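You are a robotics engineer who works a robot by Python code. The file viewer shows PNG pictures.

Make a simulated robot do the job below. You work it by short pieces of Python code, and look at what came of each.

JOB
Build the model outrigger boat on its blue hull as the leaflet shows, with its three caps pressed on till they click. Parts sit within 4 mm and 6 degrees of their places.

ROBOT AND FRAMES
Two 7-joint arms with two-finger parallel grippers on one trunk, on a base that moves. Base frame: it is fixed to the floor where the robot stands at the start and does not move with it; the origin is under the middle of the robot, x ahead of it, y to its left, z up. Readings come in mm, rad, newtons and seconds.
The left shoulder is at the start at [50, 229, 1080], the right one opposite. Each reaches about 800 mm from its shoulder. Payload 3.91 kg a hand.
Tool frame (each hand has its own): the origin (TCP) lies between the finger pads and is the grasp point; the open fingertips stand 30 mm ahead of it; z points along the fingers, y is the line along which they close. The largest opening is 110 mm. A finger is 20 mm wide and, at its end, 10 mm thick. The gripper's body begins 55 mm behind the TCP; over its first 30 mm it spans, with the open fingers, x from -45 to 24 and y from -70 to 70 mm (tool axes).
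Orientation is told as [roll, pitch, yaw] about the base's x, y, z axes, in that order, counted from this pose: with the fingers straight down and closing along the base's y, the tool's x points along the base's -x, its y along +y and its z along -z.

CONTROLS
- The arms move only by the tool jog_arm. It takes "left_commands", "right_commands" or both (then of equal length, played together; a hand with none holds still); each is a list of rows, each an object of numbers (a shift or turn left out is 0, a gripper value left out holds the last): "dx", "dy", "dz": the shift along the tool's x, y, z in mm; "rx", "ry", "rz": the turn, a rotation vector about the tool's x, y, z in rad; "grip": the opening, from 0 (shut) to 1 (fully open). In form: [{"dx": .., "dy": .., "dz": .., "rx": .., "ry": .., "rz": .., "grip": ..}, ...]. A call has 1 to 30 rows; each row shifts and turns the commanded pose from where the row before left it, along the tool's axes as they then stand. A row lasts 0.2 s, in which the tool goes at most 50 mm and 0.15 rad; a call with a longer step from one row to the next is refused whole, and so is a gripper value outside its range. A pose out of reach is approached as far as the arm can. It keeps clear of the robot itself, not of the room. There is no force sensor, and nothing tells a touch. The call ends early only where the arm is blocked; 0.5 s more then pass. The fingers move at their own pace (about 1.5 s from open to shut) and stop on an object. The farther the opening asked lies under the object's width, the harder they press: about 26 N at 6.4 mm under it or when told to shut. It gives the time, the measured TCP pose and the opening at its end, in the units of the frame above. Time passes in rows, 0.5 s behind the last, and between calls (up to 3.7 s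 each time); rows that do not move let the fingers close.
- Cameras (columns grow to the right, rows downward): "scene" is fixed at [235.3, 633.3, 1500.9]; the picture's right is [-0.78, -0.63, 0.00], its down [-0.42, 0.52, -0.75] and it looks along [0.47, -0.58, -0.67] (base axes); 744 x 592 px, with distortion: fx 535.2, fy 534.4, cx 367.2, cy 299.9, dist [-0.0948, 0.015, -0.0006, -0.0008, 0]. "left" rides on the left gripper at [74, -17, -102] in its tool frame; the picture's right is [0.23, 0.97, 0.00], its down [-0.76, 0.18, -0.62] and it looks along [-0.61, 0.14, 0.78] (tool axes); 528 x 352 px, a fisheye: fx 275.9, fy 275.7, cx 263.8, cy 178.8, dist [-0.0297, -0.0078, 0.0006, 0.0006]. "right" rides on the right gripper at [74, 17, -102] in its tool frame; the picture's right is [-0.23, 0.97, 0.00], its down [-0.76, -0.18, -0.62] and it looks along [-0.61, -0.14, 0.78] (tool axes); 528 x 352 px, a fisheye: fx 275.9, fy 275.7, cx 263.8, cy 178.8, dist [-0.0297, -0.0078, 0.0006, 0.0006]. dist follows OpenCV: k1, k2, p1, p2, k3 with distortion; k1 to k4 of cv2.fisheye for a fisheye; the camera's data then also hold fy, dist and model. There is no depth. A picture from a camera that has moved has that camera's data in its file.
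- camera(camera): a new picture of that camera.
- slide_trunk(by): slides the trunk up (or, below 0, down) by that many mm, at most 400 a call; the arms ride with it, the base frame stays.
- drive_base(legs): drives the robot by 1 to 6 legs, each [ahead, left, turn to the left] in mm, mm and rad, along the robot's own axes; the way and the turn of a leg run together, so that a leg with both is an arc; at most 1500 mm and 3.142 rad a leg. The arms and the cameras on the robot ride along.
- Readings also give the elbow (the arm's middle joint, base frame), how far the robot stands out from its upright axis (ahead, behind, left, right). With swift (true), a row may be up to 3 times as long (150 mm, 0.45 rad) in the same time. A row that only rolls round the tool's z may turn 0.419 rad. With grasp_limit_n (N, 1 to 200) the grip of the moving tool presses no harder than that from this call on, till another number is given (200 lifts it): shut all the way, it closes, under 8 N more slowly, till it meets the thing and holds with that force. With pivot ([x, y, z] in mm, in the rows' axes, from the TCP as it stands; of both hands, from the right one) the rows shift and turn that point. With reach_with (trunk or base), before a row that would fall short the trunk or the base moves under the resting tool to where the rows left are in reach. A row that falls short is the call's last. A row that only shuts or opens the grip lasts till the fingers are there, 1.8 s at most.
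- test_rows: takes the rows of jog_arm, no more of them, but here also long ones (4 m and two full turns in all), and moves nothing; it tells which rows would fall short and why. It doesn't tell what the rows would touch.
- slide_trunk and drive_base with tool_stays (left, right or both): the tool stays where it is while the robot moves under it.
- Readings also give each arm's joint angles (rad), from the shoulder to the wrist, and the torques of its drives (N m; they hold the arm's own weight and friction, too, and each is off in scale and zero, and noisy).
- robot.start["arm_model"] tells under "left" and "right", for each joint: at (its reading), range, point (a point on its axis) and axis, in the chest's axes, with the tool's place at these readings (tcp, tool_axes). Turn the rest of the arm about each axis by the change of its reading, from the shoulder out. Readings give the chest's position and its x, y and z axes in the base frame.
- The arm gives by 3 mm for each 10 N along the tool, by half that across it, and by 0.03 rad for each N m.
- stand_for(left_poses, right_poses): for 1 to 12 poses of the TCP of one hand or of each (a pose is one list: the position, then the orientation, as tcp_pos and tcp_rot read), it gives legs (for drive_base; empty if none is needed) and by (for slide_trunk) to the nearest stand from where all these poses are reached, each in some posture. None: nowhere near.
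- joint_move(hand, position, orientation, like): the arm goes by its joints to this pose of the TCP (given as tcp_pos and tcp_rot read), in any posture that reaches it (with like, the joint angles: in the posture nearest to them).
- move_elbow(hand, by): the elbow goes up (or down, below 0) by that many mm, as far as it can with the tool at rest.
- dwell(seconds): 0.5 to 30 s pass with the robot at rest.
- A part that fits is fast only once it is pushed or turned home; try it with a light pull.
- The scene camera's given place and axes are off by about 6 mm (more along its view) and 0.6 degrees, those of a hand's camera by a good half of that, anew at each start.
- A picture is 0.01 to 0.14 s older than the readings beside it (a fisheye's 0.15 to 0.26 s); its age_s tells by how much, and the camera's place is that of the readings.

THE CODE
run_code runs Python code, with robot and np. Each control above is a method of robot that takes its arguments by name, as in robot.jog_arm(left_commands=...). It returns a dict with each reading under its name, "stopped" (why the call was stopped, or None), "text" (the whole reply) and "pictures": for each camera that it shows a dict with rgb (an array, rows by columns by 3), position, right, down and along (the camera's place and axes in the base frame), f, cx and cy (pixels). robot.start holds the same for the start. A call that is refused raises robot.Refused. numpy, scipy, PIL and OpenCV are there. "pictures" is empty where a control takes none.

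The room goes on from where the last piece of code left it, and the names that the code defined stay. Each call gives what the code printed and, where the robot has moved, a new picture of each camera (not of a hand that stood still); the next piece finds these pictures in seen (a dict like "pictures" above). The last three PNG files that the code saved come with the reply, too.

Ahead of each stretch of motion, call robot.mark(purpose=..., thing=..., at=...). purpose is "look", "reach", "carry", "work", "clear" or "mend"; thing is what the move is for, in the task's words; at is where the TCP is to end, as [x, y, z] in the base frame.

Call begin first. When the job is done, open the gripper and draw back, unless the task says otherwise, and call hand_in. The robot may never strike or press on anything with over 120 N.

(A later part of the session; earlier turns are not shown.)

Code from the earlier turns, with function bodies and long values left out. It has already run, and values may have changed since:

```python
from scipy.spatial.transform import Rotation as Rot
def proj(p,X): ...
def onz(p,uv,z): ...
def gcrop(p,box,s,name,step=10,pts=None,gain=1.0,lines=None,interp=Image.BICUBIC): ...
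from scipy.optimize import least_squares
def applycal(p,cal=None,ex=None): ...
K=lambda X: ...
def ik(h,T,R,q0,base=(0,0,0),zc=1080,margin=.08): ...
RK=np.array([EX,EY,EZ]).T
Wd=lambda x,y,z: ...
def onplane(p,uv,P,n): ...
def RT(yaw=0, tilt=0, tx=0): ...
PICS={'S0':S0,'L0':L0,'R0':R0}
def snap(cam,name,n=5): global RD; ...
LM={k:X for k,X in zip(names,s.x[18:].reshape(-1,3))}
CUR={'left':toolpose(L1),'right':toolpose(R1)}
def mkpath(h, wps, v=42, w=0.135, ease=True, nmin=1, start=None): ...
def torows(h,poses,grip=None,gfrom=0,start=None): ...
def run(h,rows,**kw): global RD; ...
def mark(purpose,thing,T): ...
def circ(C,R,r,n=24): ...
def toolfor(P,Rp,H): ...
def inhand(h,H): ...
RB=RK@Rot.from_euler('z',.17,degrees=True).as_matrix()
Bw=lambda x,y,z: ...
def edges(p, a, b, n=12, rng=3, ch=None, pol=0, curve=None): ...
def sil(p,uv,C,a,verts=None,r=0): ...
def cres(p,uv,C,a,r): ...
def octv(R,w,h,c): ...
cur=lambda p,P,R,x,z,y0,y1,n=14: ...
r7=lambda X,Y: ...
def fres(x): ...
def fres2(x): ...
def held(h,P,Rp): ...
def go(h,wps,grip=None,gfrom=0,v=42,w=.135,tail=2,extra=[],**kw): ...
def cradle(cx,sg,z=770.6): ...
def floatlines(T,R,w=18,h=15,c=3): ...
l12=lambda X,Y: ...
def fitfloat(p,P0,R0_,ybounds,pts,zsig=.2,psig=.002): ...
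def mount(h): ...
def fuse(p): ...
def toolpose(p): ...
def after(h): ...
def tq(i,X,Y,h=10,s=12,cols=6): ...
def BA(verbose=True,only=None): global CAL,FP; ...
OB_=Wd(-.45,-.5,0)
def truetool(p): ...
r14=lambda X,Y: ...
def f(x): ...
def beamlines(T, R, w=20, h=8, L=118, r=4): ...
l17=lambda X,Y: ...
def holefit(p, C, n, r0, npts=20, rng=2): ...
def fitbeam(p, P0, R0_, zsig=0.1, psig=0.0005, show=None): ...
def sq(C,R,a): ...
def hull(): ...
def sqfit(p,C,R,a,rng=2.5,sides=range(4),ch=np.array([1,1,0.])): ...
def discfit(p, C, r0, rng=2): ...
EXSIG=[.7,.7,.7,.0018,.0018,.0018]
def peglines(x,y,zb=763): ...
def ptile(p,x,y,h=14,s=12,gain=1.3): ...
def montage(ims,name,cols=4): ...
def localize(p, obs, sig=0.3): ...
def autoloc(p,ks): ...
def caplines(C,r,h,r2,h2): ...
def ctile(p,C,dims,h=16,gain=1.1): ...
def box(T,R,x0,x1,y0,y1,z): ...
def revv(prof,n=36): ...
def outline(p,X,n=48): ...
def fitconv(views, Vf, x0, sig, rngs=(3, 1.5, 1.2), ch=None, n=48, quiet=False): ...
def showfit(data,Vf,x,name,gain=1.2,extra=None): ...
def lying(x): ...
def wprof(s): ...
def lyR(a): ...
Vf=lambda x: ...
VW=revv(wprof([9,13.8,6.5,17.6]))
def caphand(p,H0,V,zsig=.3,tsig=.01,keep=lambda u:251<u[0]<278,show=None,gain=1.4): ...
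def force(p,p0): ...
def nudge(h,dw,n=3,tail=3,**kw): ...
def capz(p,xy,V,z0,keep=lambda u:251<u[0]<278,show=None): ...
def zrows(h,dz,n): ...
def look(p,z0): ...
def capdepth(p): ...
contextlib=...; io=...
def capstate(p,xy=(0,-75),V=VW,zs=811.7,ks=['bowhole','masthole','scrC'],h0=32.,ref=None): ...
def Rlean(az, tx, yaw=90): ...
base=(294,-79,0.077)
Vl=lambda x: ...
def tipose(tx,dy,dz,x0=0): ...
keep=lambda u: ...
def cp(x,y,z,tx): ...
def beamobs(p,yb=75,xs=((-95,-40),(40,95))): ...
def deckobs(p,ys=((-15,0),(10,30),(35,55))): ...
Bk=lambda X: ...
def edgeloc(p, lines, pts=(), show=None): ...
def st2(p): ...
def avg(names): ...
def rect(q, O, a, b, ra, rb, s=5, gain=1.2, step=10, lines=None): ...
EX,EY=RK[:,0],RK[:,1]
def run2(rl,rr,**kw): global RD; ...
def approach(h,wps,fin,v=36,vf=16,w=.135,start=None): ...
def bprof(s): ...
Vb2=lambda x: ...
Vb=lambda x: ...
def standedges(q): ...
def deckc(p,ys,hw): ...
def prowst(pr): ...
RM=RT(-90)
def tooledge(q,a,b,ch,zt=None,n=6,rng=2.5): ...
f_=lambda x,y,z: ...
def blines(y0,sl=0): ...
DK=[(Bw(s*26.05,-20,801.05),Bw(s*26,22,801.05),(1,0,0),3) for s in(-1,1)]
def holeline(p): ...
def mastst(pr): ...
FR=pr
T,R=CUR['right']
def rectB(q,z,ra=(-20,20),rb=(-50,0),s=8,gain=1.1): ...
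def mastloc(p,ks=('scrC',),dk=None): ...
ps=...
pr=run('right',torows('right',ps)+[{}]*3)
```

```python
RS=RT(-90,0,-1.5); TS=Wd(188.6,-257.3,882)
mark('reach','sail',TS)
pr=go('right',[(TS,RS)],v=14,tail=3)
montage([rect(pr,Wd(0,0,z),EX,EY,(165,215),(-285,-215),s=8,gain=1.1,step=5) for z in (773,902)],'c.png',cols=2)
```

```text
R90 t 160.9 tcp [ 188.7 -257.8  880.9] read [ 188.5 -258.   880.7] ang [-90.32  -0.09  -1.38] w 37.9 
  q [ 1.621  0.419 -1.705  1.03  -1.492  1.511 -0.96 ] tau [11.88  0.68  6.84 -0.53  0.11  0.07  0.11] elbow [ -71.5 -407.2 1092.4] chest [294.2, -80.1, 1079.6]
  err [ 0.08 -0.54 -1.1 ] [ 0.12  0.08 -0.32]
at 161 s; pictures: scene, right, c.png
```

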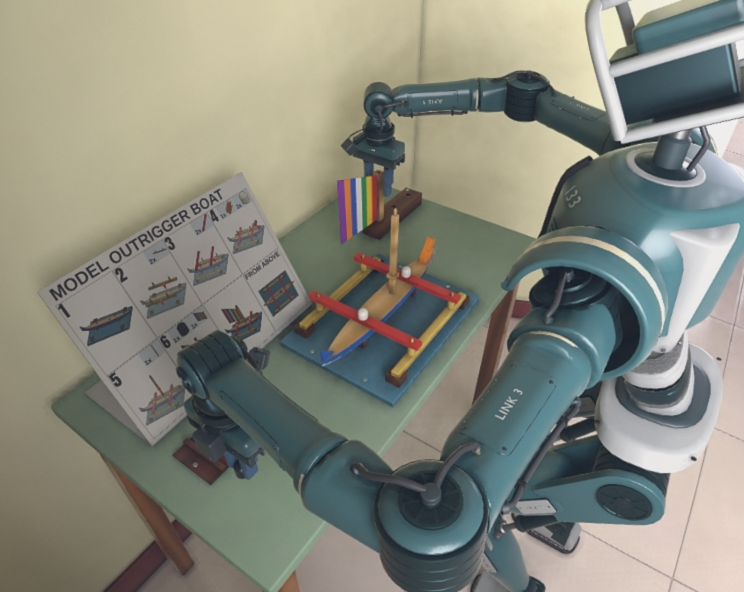

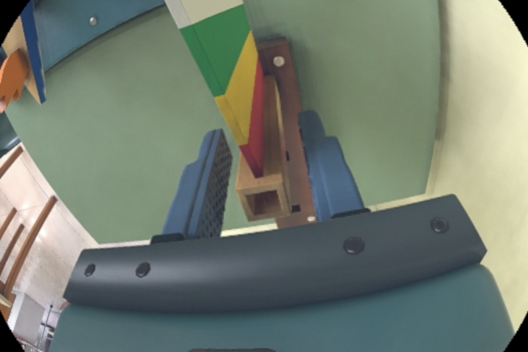

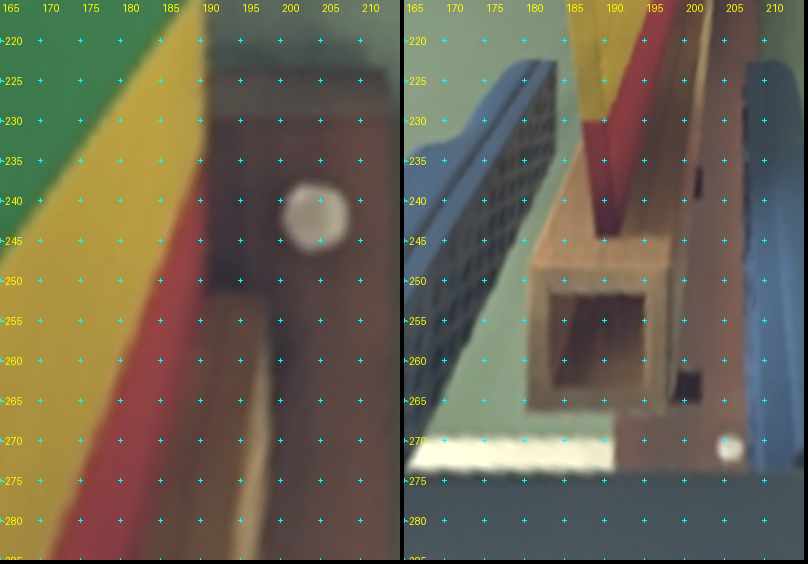

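```python
T,R=CUR['right']; d=R.T@(RK@np.array([.5,0,0]))
pr=run('right',[dict(dx=float(d[0]),dy=float(d[1]),dz=float(d[2]),grip=0.),{'grip':0.},{}]); GS=pr
TG,RG=CUR['right']
def sleevefit(q,H,show=None,L=129.):
    # pose of the sleeve in the tool frame, from its top hole and the bottom's visible edges
    T,R=truetool(q) if 'ex' in q else toolpose(q); P,Q=T+R@H[0],R@H[1]
    c,a=sqfit(q,P+L*Q[:,2],Q,11.6,rng=2.5,ch=np.array([1,1,0.])); print('top hole in tool',((c-T)@R).round(2),round(a,2))
    ls=[[P+Q@[2.5,9.2,0],P+Q@[7.5,9.2,0]],[P+Q@[9.2,9.2,3],P+Q@[9.2,-9.2,0]]]
    e=edges(q,0,0,curve=proj(q,np.linspace(*ls[0],5)),rng=2.5,ch=np.array([1,1,0.])); print('bottom aft edge px',e.mean(0).round(2),'in part',((onplane(q,e,P,Q[:,2])-P)@Q).mean(0).round(2))
    if show: gcrop(q,(225,55,305,230),6,show,lines=[proj(q,sq(P,Q,18.4)),proj(q,sq(P+L*Q[:,2],Q,18.4)),proj(q,sq(c,Q,a))],pts=e,gain=1.3)
Qs=RK@Rot.from_euler('x',-1.55,degrees=True).as_matrix()
HS=held('right',TG+RG@np.array([0,0,107.9]),Qs); HS=(HS[0],RT(-90,0,-1.38).T@Qs)
sleevefit(pr,HS,'a.png')
f_=lambda x,y,z:toolfor(Bw(x,y,z),RB,HS)
ps=mkpath('right',[(TG+[0,0,70],RG)],v=14,ease=False); ps+=approach('right',[(TG+[0,0,100],RG),f_(170,-235,955),f_(100,-140,1015),f_(18,-44,1024),f_(1,-26,1020)],f_(0,-24.8,1007),v=34,vf=8,start=ps[-1])
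rows=torows('right',ps); t=robot.test_rows(right_commands=rows)['text']; print(len(rows),t)
q=pr['q']
for T,R in ps[::3]+ps[-1:]:
    q,e,P=ik('right',T,R,q,base,1080); print(K(T),q.round(2),round(e,1),K(P[3]))
```

```text
R91 t 162.1 tcp [ 190.  -257.7  882.4] read [ 190.8 -258.1  882.7] ang [-90.32  -0.13  -1.37] w 17.8 
  q [ 1.62   0.414 -1.705  1.019 -1.492  1.513 -0.965] tau [11.68 -0.23  6.66 -0.34  0.08 -0.06  0.12] elbow [ -67.2 -405.3 1093.7] chest [294.1, -80.1, 1079.6]
top hole in tool [  0.42  -0.09 -21.1 ] 11.49
bottom aft edge px [267.12  74.6 ] in part [5.   9.29 0.  ]
21 every row is in reach
[ 190.  -257.7  894.1] [ 1.64  0.41 -1.7   1.01 -1.48  1.53 -0.97] 0.0 [ -68.9 -404.5 1097.5]
[ 190.  -257.7  929.1] [ 1.69  0.41 -1.68  1.   -1.46  1.6  -0.98] 0.0 [ -69.9 -403.3 1113.8]
[ 190.  -257.7  972.6] [ 1.76  0.39 -1.66  0.97 -1.44  1.67 -0.99] 0.0 [ -71.2 -398.3 1133.9]
[ 168.6 -233.3 1066.1] [ 1.91  0.35 -1.6   0.95 -1.36  1.82 -0.95] 0.0 [ -78.6 -385.8 1177.5]
[ 117.7 -163.7 1116.3] [ 2.    0.27 -1.55  1.07 -1.26  1.89 -0.73] 0.0 [ -84.4 -363.4 1207. ]
[  54.7  -86.3 1129.9] [ 2.05  0.18 -1.5   1.21 -1.17  1.87 -0.46] 0.0 [ -87.3 -333.8 1223.9]
[   0.6  -26.8 1127.9] [ 2.08  0.07 -1.47  1.3  -1.1   1.82 -0.26] 0.0 [ -90.4 -301.3 1233.8]
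[  -0.4  -25.6 1114.9] [ 2.06  0.08 -1.48  1.33 -1.11  1.8  -0.25] 0.0 [ -87.5 -303.6 1228.4]
at 162 s; pictures: scene, right, a.png
```

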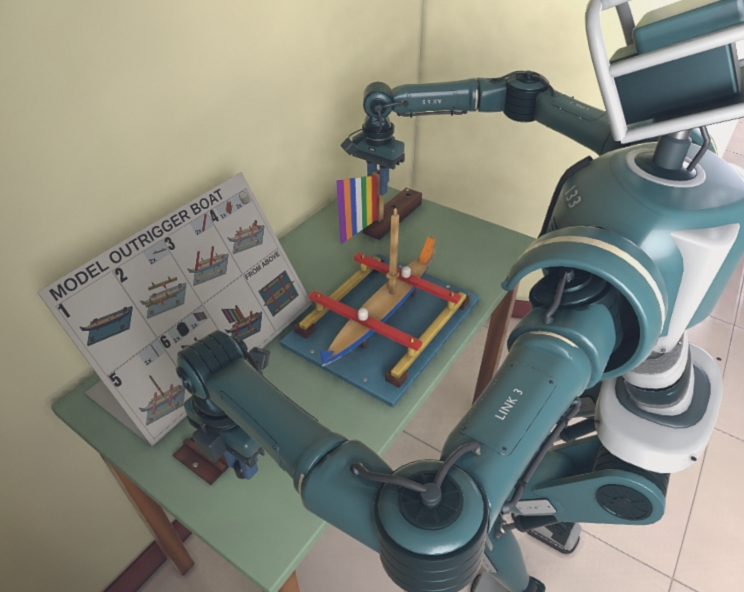

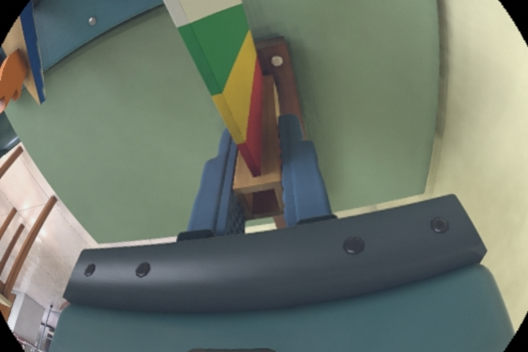

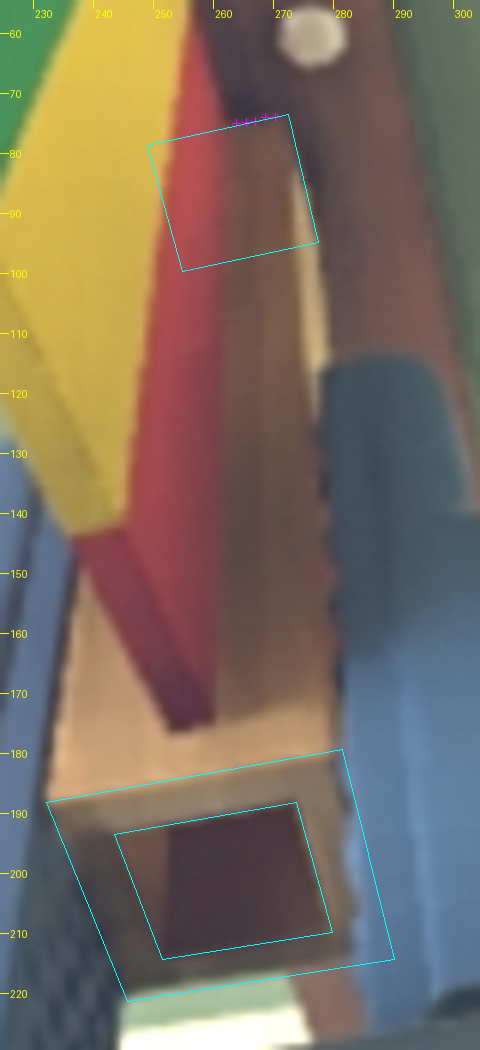

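```python
mark('carry','sail: onto the mast',f_(0,-24.8,849)[0])
pr=run('right',rows+[{}]*3)
P,Q=inhand('right',HS); print('sleeve bottom',Bk(P),Rot.from_matrix(RB.T@Q).as_rotvec(degrees=True).round(2))
sleevefit(pr,HS,'a.png')
gcrop(pr,(0,0,528,352),2,'b.png',step=50,pts=proj(pr,[LM[k] for k in['scrC','scrD']]))
S=snap('scene','S92',8); u_,v_=np.round(proj(S,Bw(0,-25,1000))).astype(int); gcrop(S,(u_-40,v_-50,u_+40,v_+40),8,'c.png',pts=proj(S,[P,Bw(0,-25,995)]))
```

```text
R92 t 167.0 tcp [  -2.2  -25.  1113.2] read [  -1.4  -24.2 1113.5] ang [-89.76   0.32  -0.03] w 17.8 
  q [ 2.107  0.086 -1.543  1.349 -1.065  1.749 -0.257] tau [ 8.79  3.7   7.32 -3.04  0.08  0.04  0.11] elbow [ -91.9 -305.  1238.1] chest [295.1, -79.6, 1081.4]
sleeve bottom [  -1.24  -24.59 1005.33] [-0.2  -0.32  0.07]
top hole in tool [  0.52  -0.05 -21.1 ] 11.38
bottom aft edge px [266.86  73.39] in part [ 5.04 10.32 -0.  ]
at 167 s; pictures: scene, right, a.png, b.png, c.png
```

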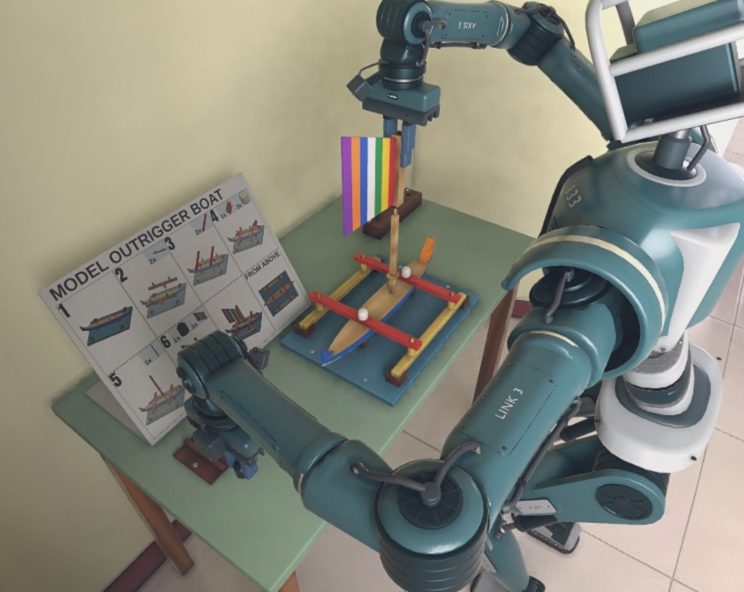

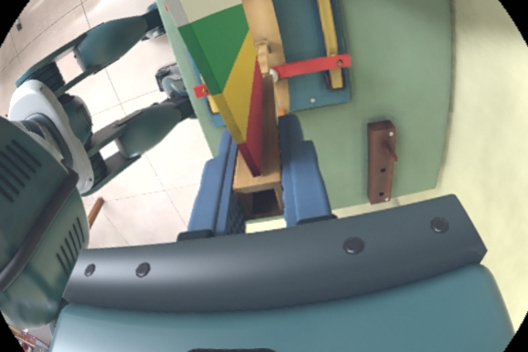

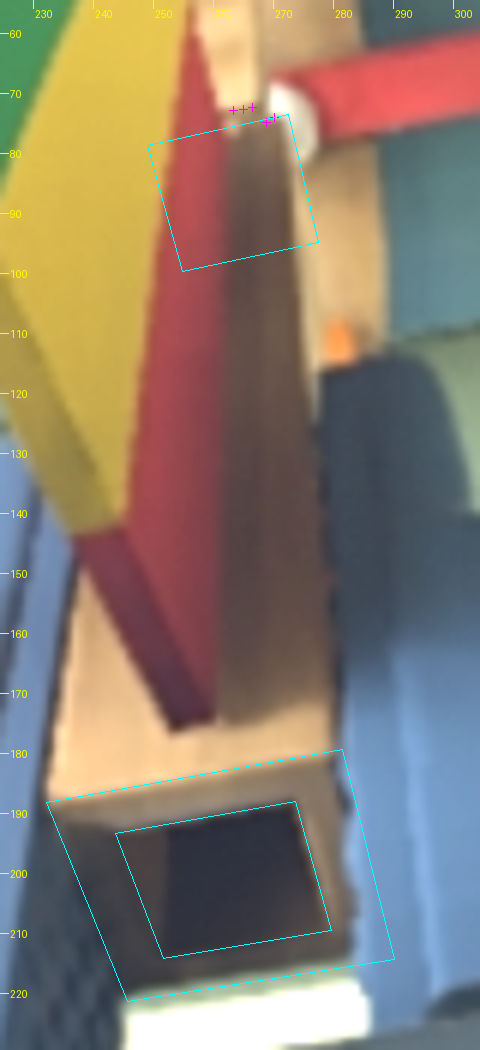

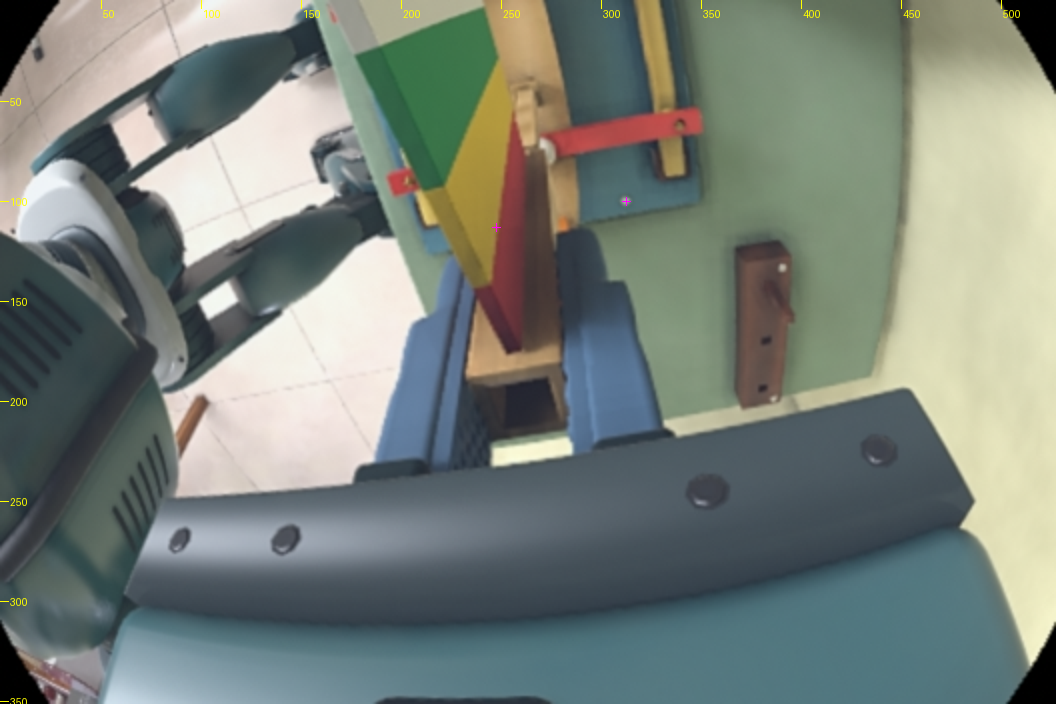

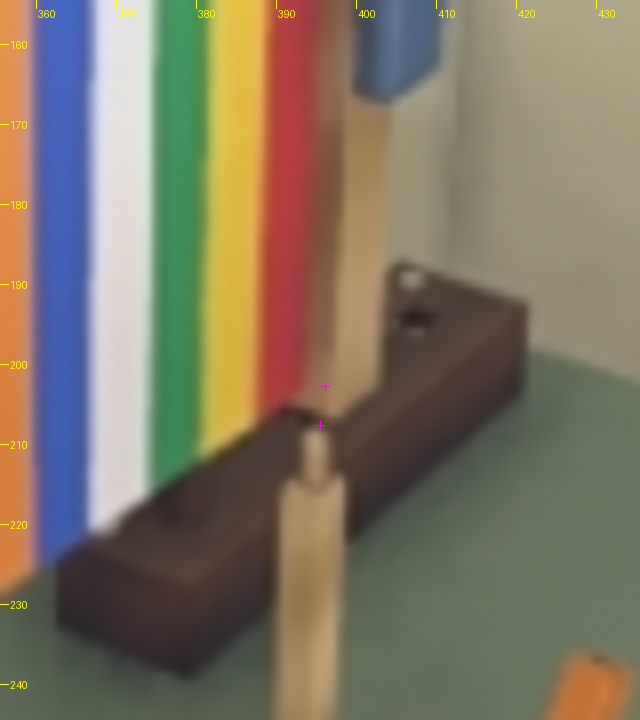

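```python
def sailloc(p):
    for itn in range(2):
        uv=discfit(p,LM['scrC'],3.8)[0]
        E=edges(p,0,0,curve=proj(p,np.linspace(Bw(26.15,-25,801.05),Bw(26.15,20,801.05),10)),rng=3,ch=np.array([1,0,0.]))
        def f(e):
            q=applycal(p,None,e); return np.r_[(proj(q,LM['scrC'])-uv)/.25,(((onz(q,E,801.05)-OB_)@RB)[:,0]-26.15)/.6,e/EXSIG]
        s=least_squares(f,np.zeros(6),x_scale=[1,1,1,.002,.002,.002]); applycal(p,None,s.x); p['ex']=s.x
    CUR[p['cam']]=truetool(p); print('loc',(RK.T@p['R0']@s.x[:3]).round(2),np.degrees(s.x[3:]).round(2),s.fun[:2].round(1))
    P,Q=inhand('right',HS); print('sleeve bottom',Bk(P),Rot.from_matrix(RB.T@Q).as_rotvec(degrees=True).round(2)); return Bk(P)
b=sailloc(pr)
def mastlines(): return [sq(Bw(.1,-24.6,983),RB,8.8)]+[[Bw(.1+sx*5,-24.6+sy*5,980),Bw(.1+sx*5,-25+sy*5,848.5)] for sx,sy in((1,1),(1,-1),(-1,1))]+[sq(Bw(.1,-25,848.5),RB,18)]
P,Q=inhand('right',HS)
montage([gcrop(pr,(245,35,285,90),14,None,step=5,lines=[proj(pr,l) for l in mastlines()+[sq(P,Q,18.4)]]),gcrop(pr,(245,35,285,90),14,None,step=5)],'a.png',cols=2)
```

```text
loc [ 0.46 -0.24  0.12] [-0.03  0.07  0.04] [0.1 0.2]
sleeve bottom [  -0.5   -25.01 1005.49] [-0.25 -0.4   0.08]
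at 167 s; pictures: a.png
```

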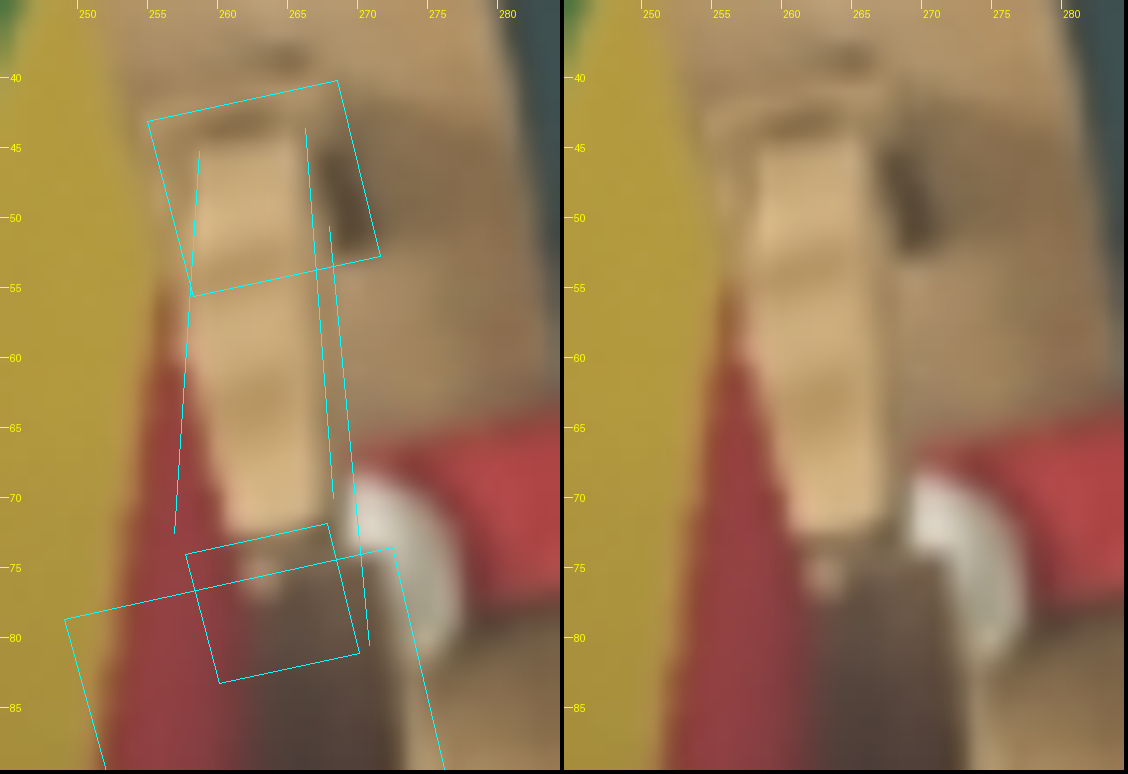

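```python
FR=pr
ps=mkpath('right',[f_(-.4,-24.6,990)],v=6,ease=False); ps+=mkpath('right',[f_(-.4,-24.6,976)],v=3.5,ease=False,start=ps[-1])
pr=run('right',torows('right',ps)+[{}]*2); b=sailloc(pr); print(force(pr,FR)[0])
P,Q=inhand('right',HS)
montage([gcrop(pr,(245,35,285,90),14,None,step=5,lines=[proj(pr,l) for l in mastlines()+[sq(P,Q,18.4)]]),gcrop(pr,(245,35,285,90),14,None,step=5)],'a.png',cols=2)
```

```text
R93 t 169.1 tcp [  -0.6  -25.  1083.2] read [   0.   -25.1 1083.6] ang [-89.75   0.09   0.33] w 17.8 
  q [ 2.059  0.105 -1.566  1.414 -1.096  1.691 -0.232] tau [ 8.85  3.39  7.32 -2.74  0.11  0.01  0.12] elbow [ -84.7 -308.5 1228.4] chest [295.1, -79.6, 1081.4]
loc [-0.01 -0.52  0.28] [-0.1   0.04  0.01] [0.5 0.4]
sleeve bottom [  0.01 -24.75 975.72] [ 0.05 -0.1   0.1 ]
[ 0.1 -0.2  0.2]
at 169 s; pictures: scene, right, a.png
```

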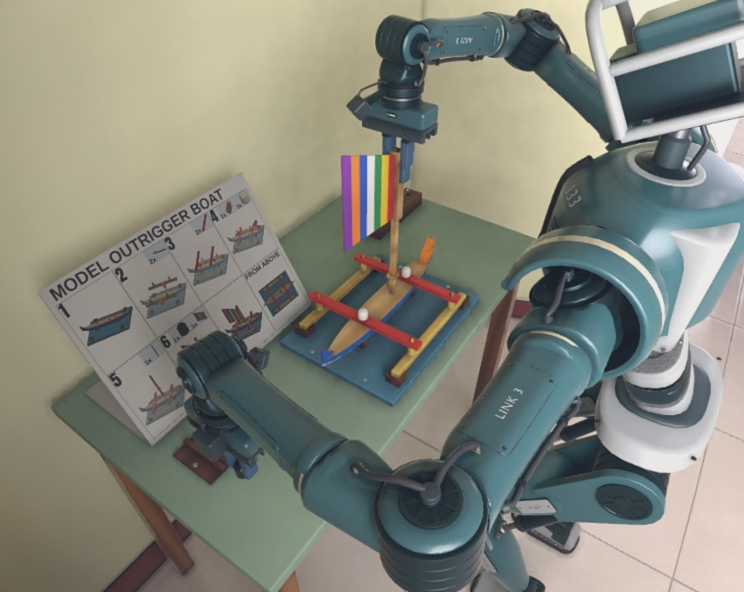

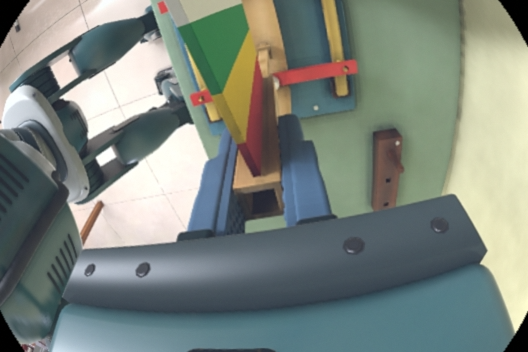

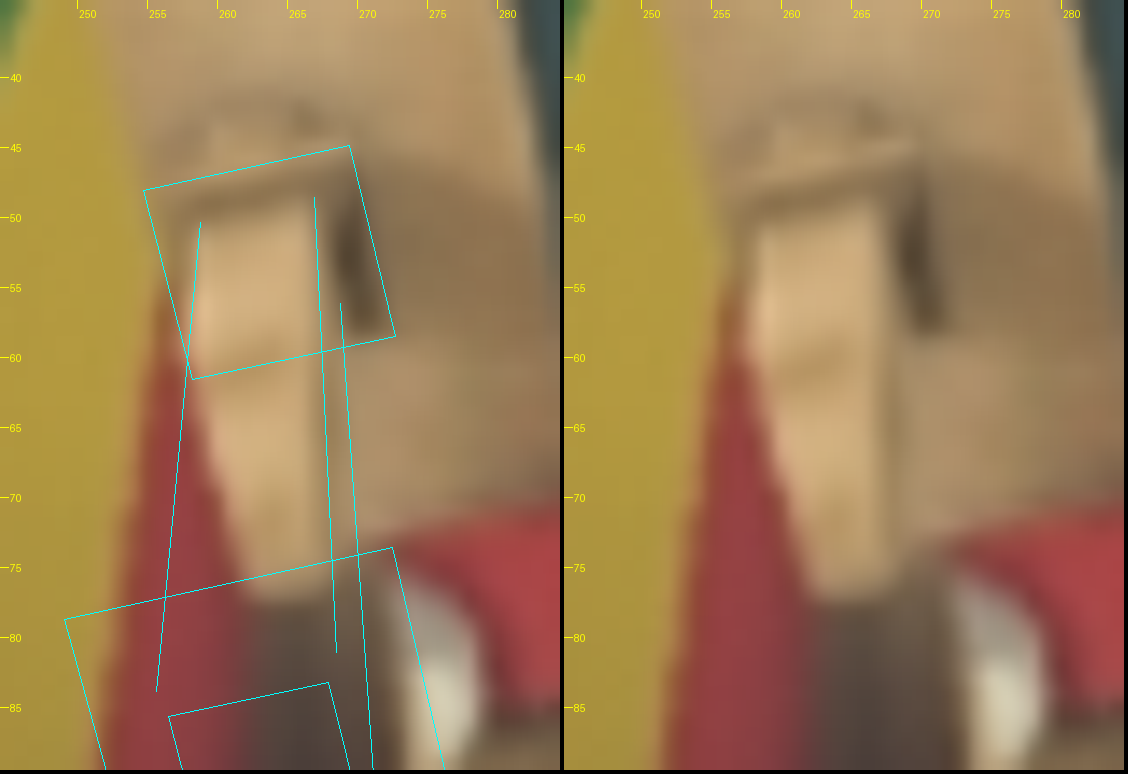

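```python
ps=mkpath('right',[f_(-.1,-24.9,858)],v=14); ps+=mkpath('right',[f_(-.1,-24.9,848.3)],v=3.5,ease=False,start=ps[-1])
pr=run('right',torows('right',ps)+[{}]*2); b=sailloc(pr); print(force(pr,FR)[0],force(pr,PICS['R86'])[0])
sleevefit(pr,HS,'a.png')
S=snap('scene','S94',8); u_,v_=np.round(proj(S,Bw(0,-25,850))).astype(int); gcrop(S,(u_-40,v_-40,u_+40,v_+40),8,'c.png',pts=proj(S,[Bw(0,-25,848.5)]))
```

```text
R94 t 172.2 tcp [ -1.6 -26.3 957.1] read [ -0.9 -25.7 956.9] ang [-89.79   0.07   0.22] w 17.8 
  q [ 1.881  0.129 -1.716  1.595 -1.264  1.461 -0.148] tau [ 8.5   2.01  6.78 -1.33  0.11 -0.2   0.1 ] elbow [ -62.9 -320.5 1172.7] chest [294.9, -79.6, 1081.8]
loc [ 0.38  0.12 -0.03] [ 0.03  0.05 -0.  ] [ 0.2 -0.1]
sleeve bottom [ -0.49 -25.16 849.16] [ 0.07 -0.11  0.08]
[ 0.2 -1.2  2.7] [-0.1 -1.1  4. ]
top hole in tool [  0.79   0.56 -21.1 ] 10.72
bottom aft edge px [267.28  75.32] in part [4.98 8.69 0.  ]
at 172 s; pictures: scene, right, a.png, c.png
```

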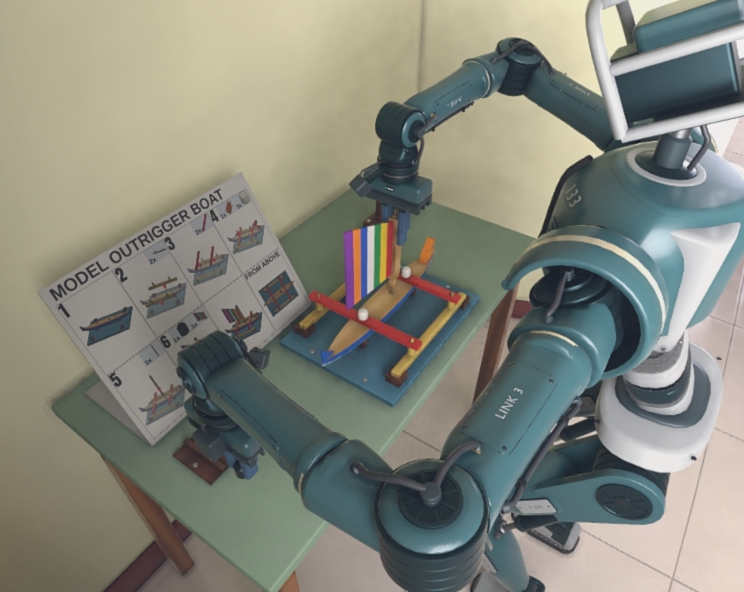

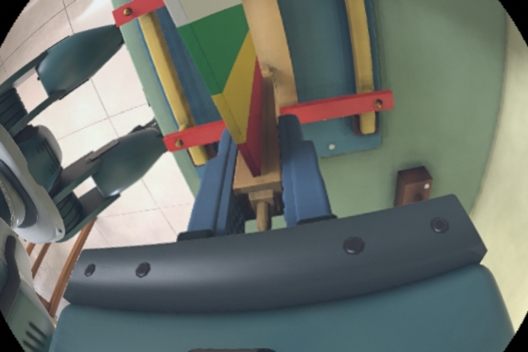

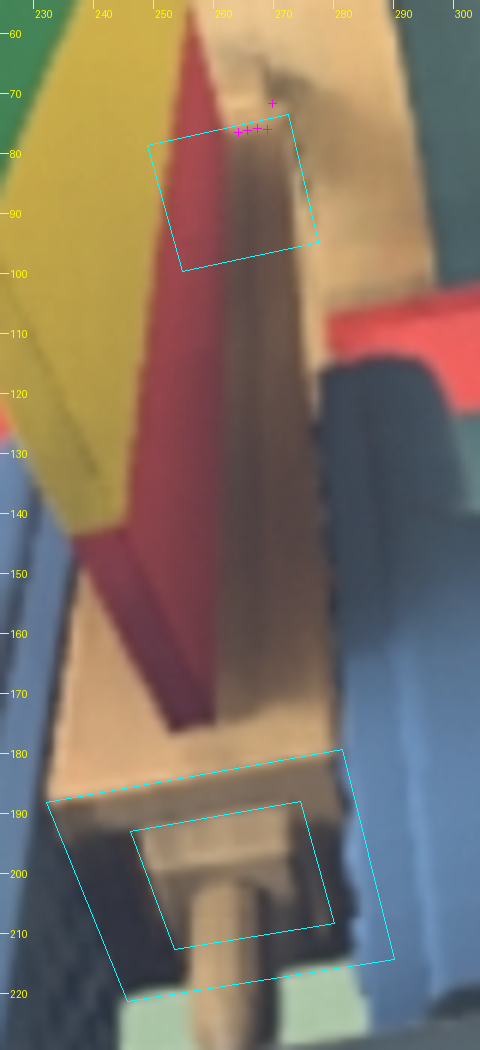

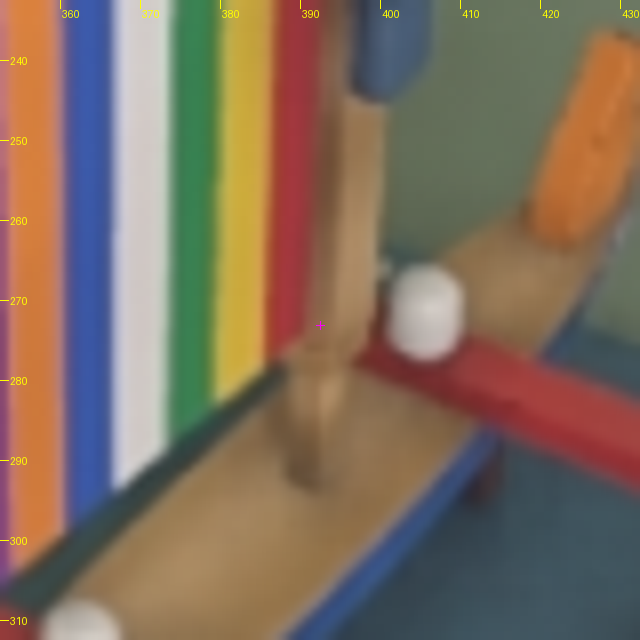

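```python
T,R=CUR['right']
mark('clear','sail',T+[0,0,90])
pr=run('right',[{'grip':0.38}]+torows('right',mkpath('right',[(T+RK@[0.5,0.5,90],R)],v=24))+[{}]*2)
gcrop(pr,(0,0,528,352),2,'b.png',step=50,pts=proj(pr,[LM[k] for k in['scrC','scrD']]))
montage([rectB(pr,z,s=12,ra=(-15,15),rb=(-40,-5)) for z in(978,983,995)],'a.png',cols=3)
```

```text
R95 t 174.6 tcp [  -0.4  -25.4 1046.1] read [   0.6  -25.1 1046.8] ang [-89.89  -0.26   0.06] w 41.6 
  q [ 2.011  0.113 -1.614  1.477 -1.131  1.62  -0.209] tau [ 8.97  2.56  7.59 -2.97  0.12  0.14  0.11] elbow [ -77.5 -313.5 1212.5] chest [294.9, -78.4, 1081.2]
at 175 s; pictures: scene, right, b.png, a.png
```

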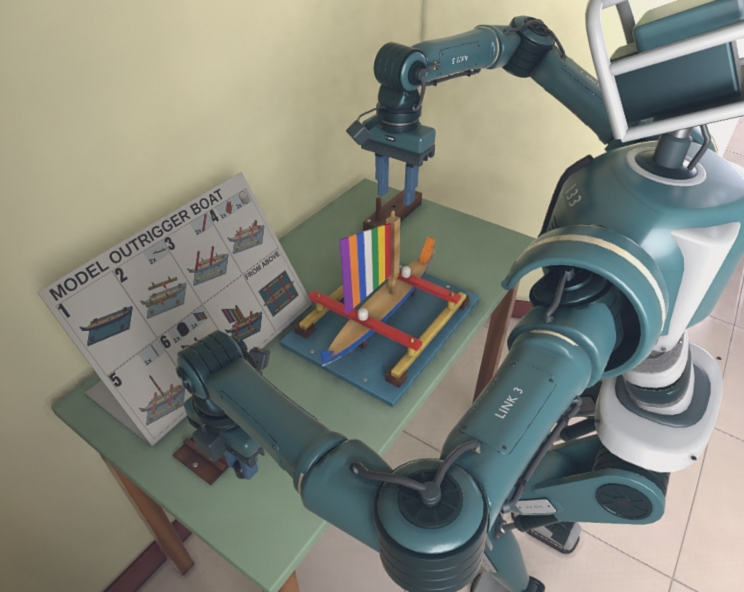

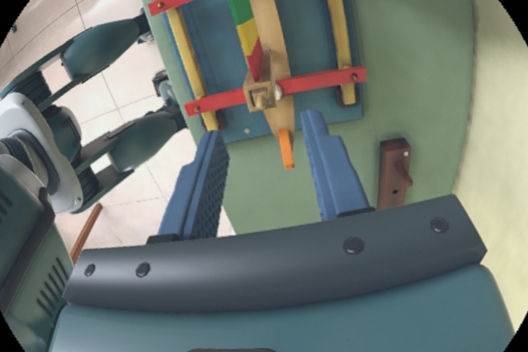

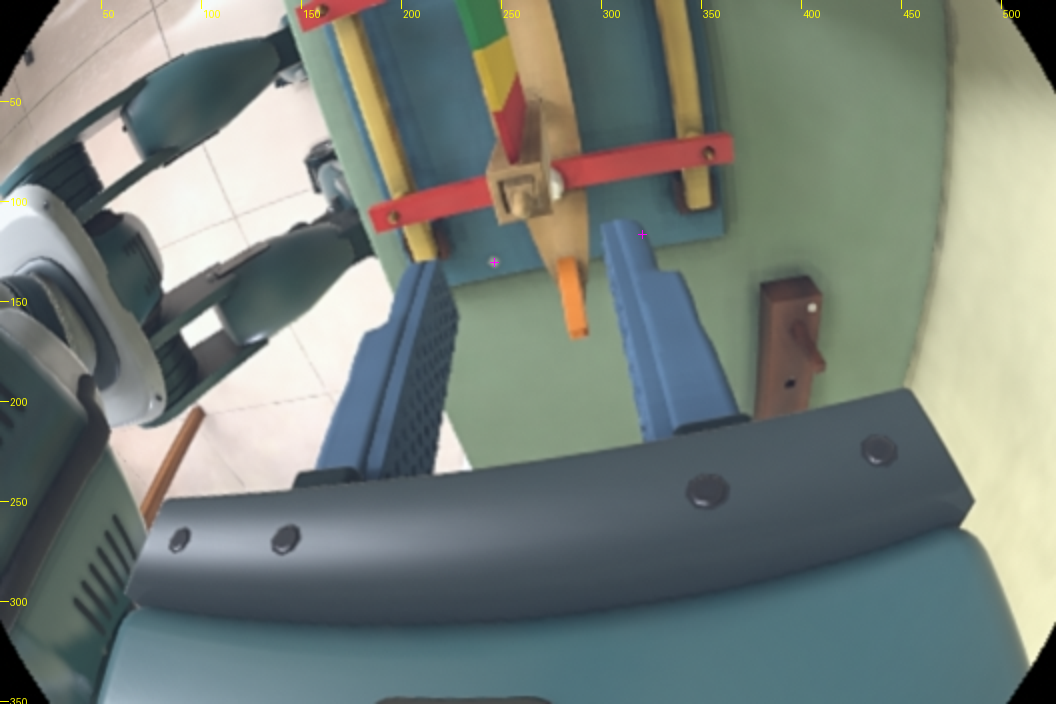

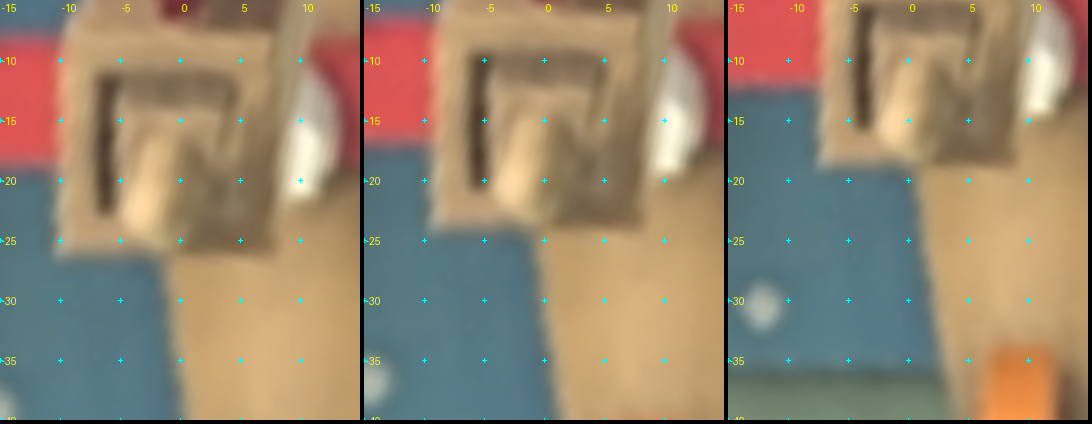

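```python
mastloc(pr,('scrD',),dk=[(Bw(s*26.05,-45,801.05),Bw(s*26,-30,801.05),(1,0,0),3) for s in(-1,1)]) if False else None
VB=revv(bprof([10.7,19.5,7.0,24.3]))
pl=after('left'); T,R=CUR['left']
HB=caphand(pl,(np.array([0,0,40.3]),RT(90,.4,-.1).T@RB),VB,zsig=.3,keep=lambda u:250<u[0]<278,show='a.png'); print(HB[0])
fb=lambda x,y,z:toolfor(Bw(x,y,z),RB,HB)
psL=approach('left',[fb(-55,335,915),fb(-66,175,1022),fb(-35,40,1036),fb(-1,-15.5,1028)],fb(-.3,-16.8,1012),v=38,vf=9)
TR,RR=CUR['right']; psR=mkpath('right',[(Wd(8,-150,1065),RM),(Wd(10,-330,1060),RM)],v=40)
rl=torows('left',psL); rr=torows('right',psR); n=len(rl); print(len(rl),len(rr))
t=robot.test_rows(left_commands=rl,right_commands=rr+[{}]*(n-len(rr)))['text']; print(t)
q=pl['q']
for T,R in psL[::3]+psL[-1:]:
    q,e,P=ik('left',T,R,q,base,1080); print(K(T),q.round(2),round(e,1),K(P[3]))
```

```text
L96 t 174.6 tcp [-47.5 432.1 858.4] read [-47.4 431.7 858.2] ang [89.92  0.39 -0.14] w 21.0 
  q [ 1.117  1.595 -1.23   1.784 -1.583  1.45  -1.381] tau [ 4.8   7.02  7.34  0.12 -0.1   0.14  0.11] elbow [-346.6  472.  1080.9] chest [294.9, -78.4, 1081.2]
fit [-2.452  0.266  1.388 -0.002] mean res px 0.19
[-2.4523  0.266  41.6879]
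18 9
every row is in reach
[-49.  417.7 874.6] [ 1.14  1.59 -1.2   1.83 -1.58  1.51 -1.33] 0.0 [-345.9  470.1 1081.9]
[-55.8 340.3 949.9] [ 1.29  1.51 -1.08  2.02 -1.49  1.76 -1.06] 0.0 [-322.7  468.2 1079.3]
[ -63.   257.6 1019.5] [ 1.69  1.31 -1.24  2.1  -1.31  1.93 -0.72] 0.0 [-262.9  454.4 1097.8]
[ -66.7  161.2 1065.6] [ 1.89  1.01 -1.31  2.09 -1.14  1.93 -0.39] 0.0 [-189.2  412.2 1141.3]
[ -42.6   56.6 1077.3] [ 1.92  0.65 -1.35  1.93 -1.15  1.86 -0.2 ] 0.0 [-118.6  332.6 1172.3]
[  -1.4  -18.3 1069.7] [ 1.9   0.4  -1.4   1.68 -1.23  1.81 -0.22] 0.0 [ -83.1  260.7 1179.2]
[  -0.7  -19.6 1053.7] [ 1.88  0.4  -1.42  1.7  -1.25  1.79 -0.21] 0.0 [ -81.   262.1 1171.6]
at 175 s; pictures: scene, a.png
```

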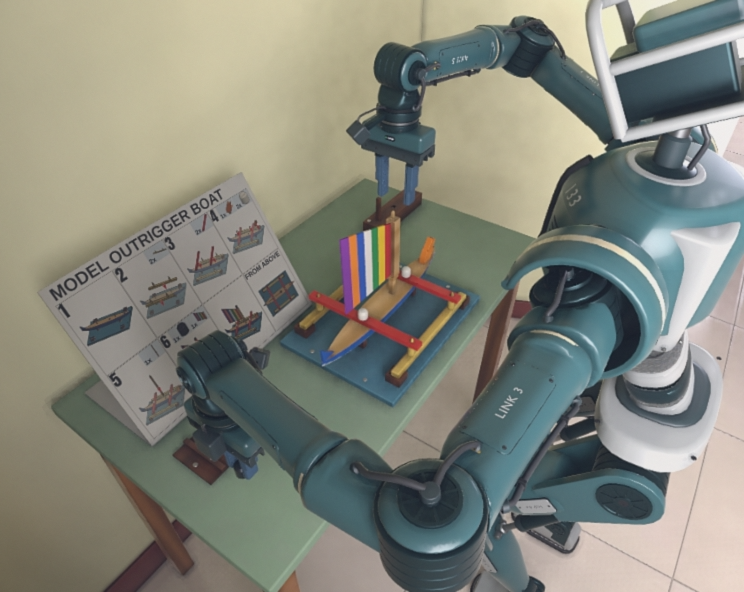

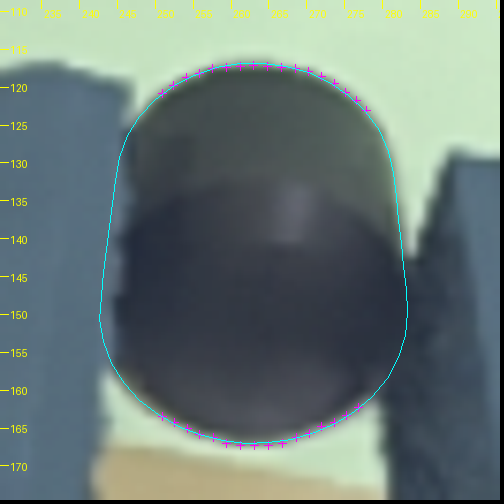

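```python
HB=(np.array([-2.0,0.15,40.9]),HB[1])
psL=approach('left',[fb(-55,335,915),fb(-66,175,1022),fb(-35,40,1036),fb(-1,-15.5,1028)],fb(-.3,-16.8,1012),v=38,vf=9)
mark('carry','black cap: to the mast top',fb(0,-17,995)[0])
pl,pr=run2(torows('left',psL)+[{}]*3,rr,grasp_limit_n=200)
P,Q=inhand('left',HB); print('cap',Bk(P))
gcrop(pl,(0,0,528,352),2,'b.png',step=50,pts=proj(pl,[LM[k] for k in['scrA','scrB']]))
gcrop(pl,(230,70,300,175),9,'a.png',step=10,lines=[proj(pl,sq(Bw(-1,-17,978),RB,18.4)),proj(pl,circ(Bw(-.3,-16.6,983),RB,3)),proj(pl,circ(Bw(-.3,-16.3,993),RB,3))])
```

```text
L97 t 178.9 tcp [   0.9  -19.8 1052.6] read [   1.5  -19.8 1052.2] ang [89.98  0.42 -0.19] w 20.9 
  q [ 1.936  0.408 -1.497  1.707 -1.211  1.73  -0.23 ] tau [10.14 -0.4   6.76 -2.58 -0.12  0.14  0.18] elbow [ -86.   262.8 1187.8] chest [295.0, -78.4, 1080.9]
R98 t 178.9 tcp [   9.8 -330.3 1059.7] read [   9.9 -330.8 1059. ] ang [-89.85  -0.31   0.09] w 41.6 
  q [ 2.065  0.962 -1.656  1.812 -1.211  1.815 -0.691] tau [ 7.3  -3.2   7.49 -1.97  0.1   0.04  0.1 ] elbow [-188.3 -544.4 1169.7] chest [295.0, -78.4, 1080.9]
cap [   1.41  -17.39 1011.68]
at 179 s; pictures: scene, right, left, b.png, a.png
```

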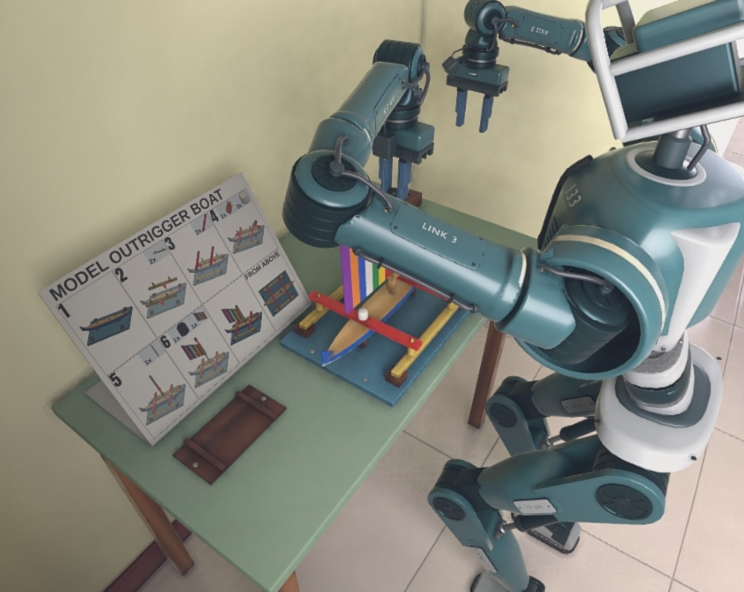

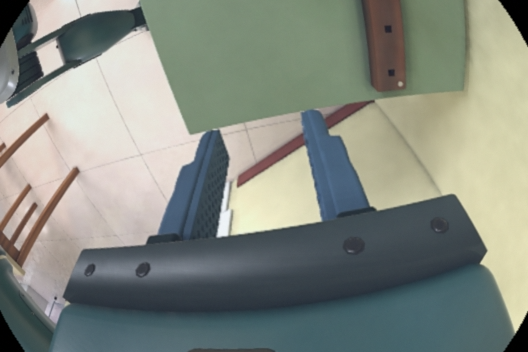

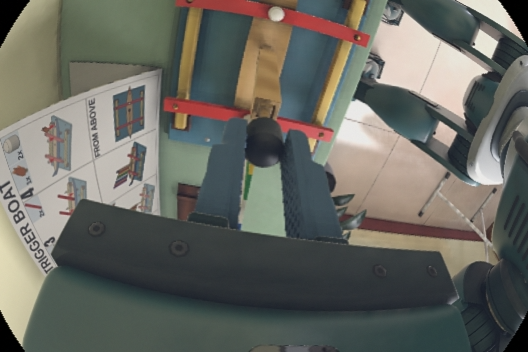

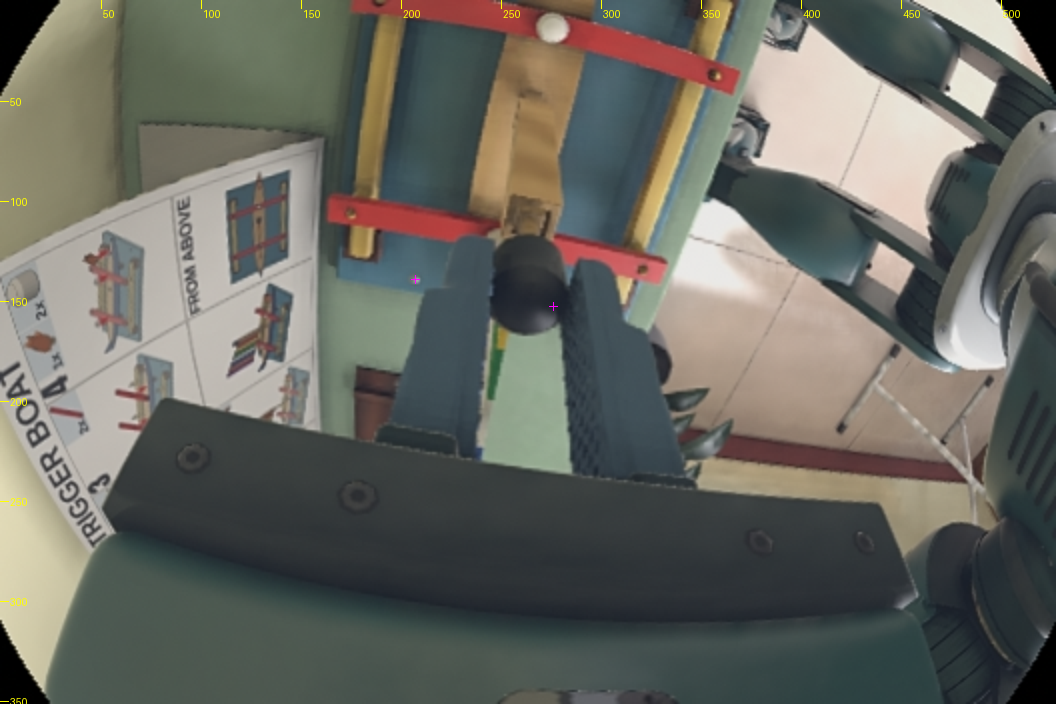

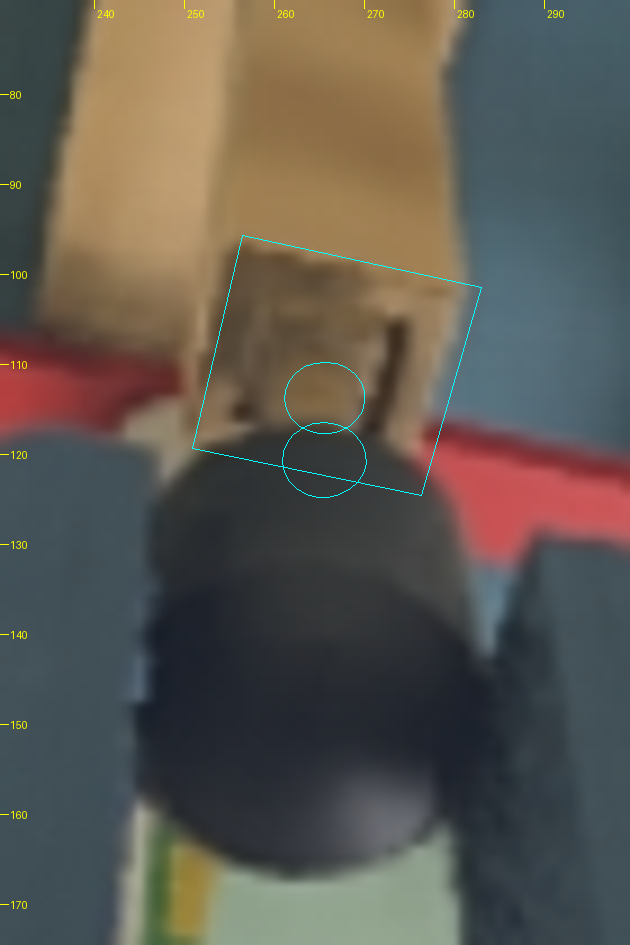

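```python
def capfit(p,y=-75):
    x,data=fitconv([(p,None)],lambda x:Bw(x[0],x[1],811.2)+VW,[0,y],[3,3],quiet=True); return proj(p,Bw(x[0],x[1],820))
def toploc(p):
    for itn in range(2):
        obs=[(LM['scrB'],discfit(p,LM['scrB'],3.8)[0]),(Bw(-.1,-75,820),capfit(p))]
        with contextlib.redirect_stdout(io.StringIO()) as o: CUR['left']=localize(p,obs)
    print(o.getvalue().strip()); P,Q=inhand('left',HB); print('cap',Bk(P),Rot.from_matrix(RB.T@Q).as_rotvec(degrees=True).round(2)); return Bk(P)
b=toploc(pl)
sv=CUR['right']; R95=PICS['R95']
with contextlib.redirect_stdout(io.StringIO()):
    for i in range(2): localize(R95,[(LM['scrD'],discfit(R95,LM['scrD'],3.8)[0])])
montage([rectB(q,z,s=12,ra=(-15,15),rb=(-35,0),gain=1.3) for q in(pl,R95) for z in(978,983,993)],'a.png',cols=3)
```

```text
localize [-0.38  0.19 -0.05] [-0.   -0.04  0.14] res [-0.5 -0.2  0.4  0.3]
cap [   1.07  -17.19 1011.63] [ 0.02  0.03 -0.16]
at 179 s; pictures: a.png
```

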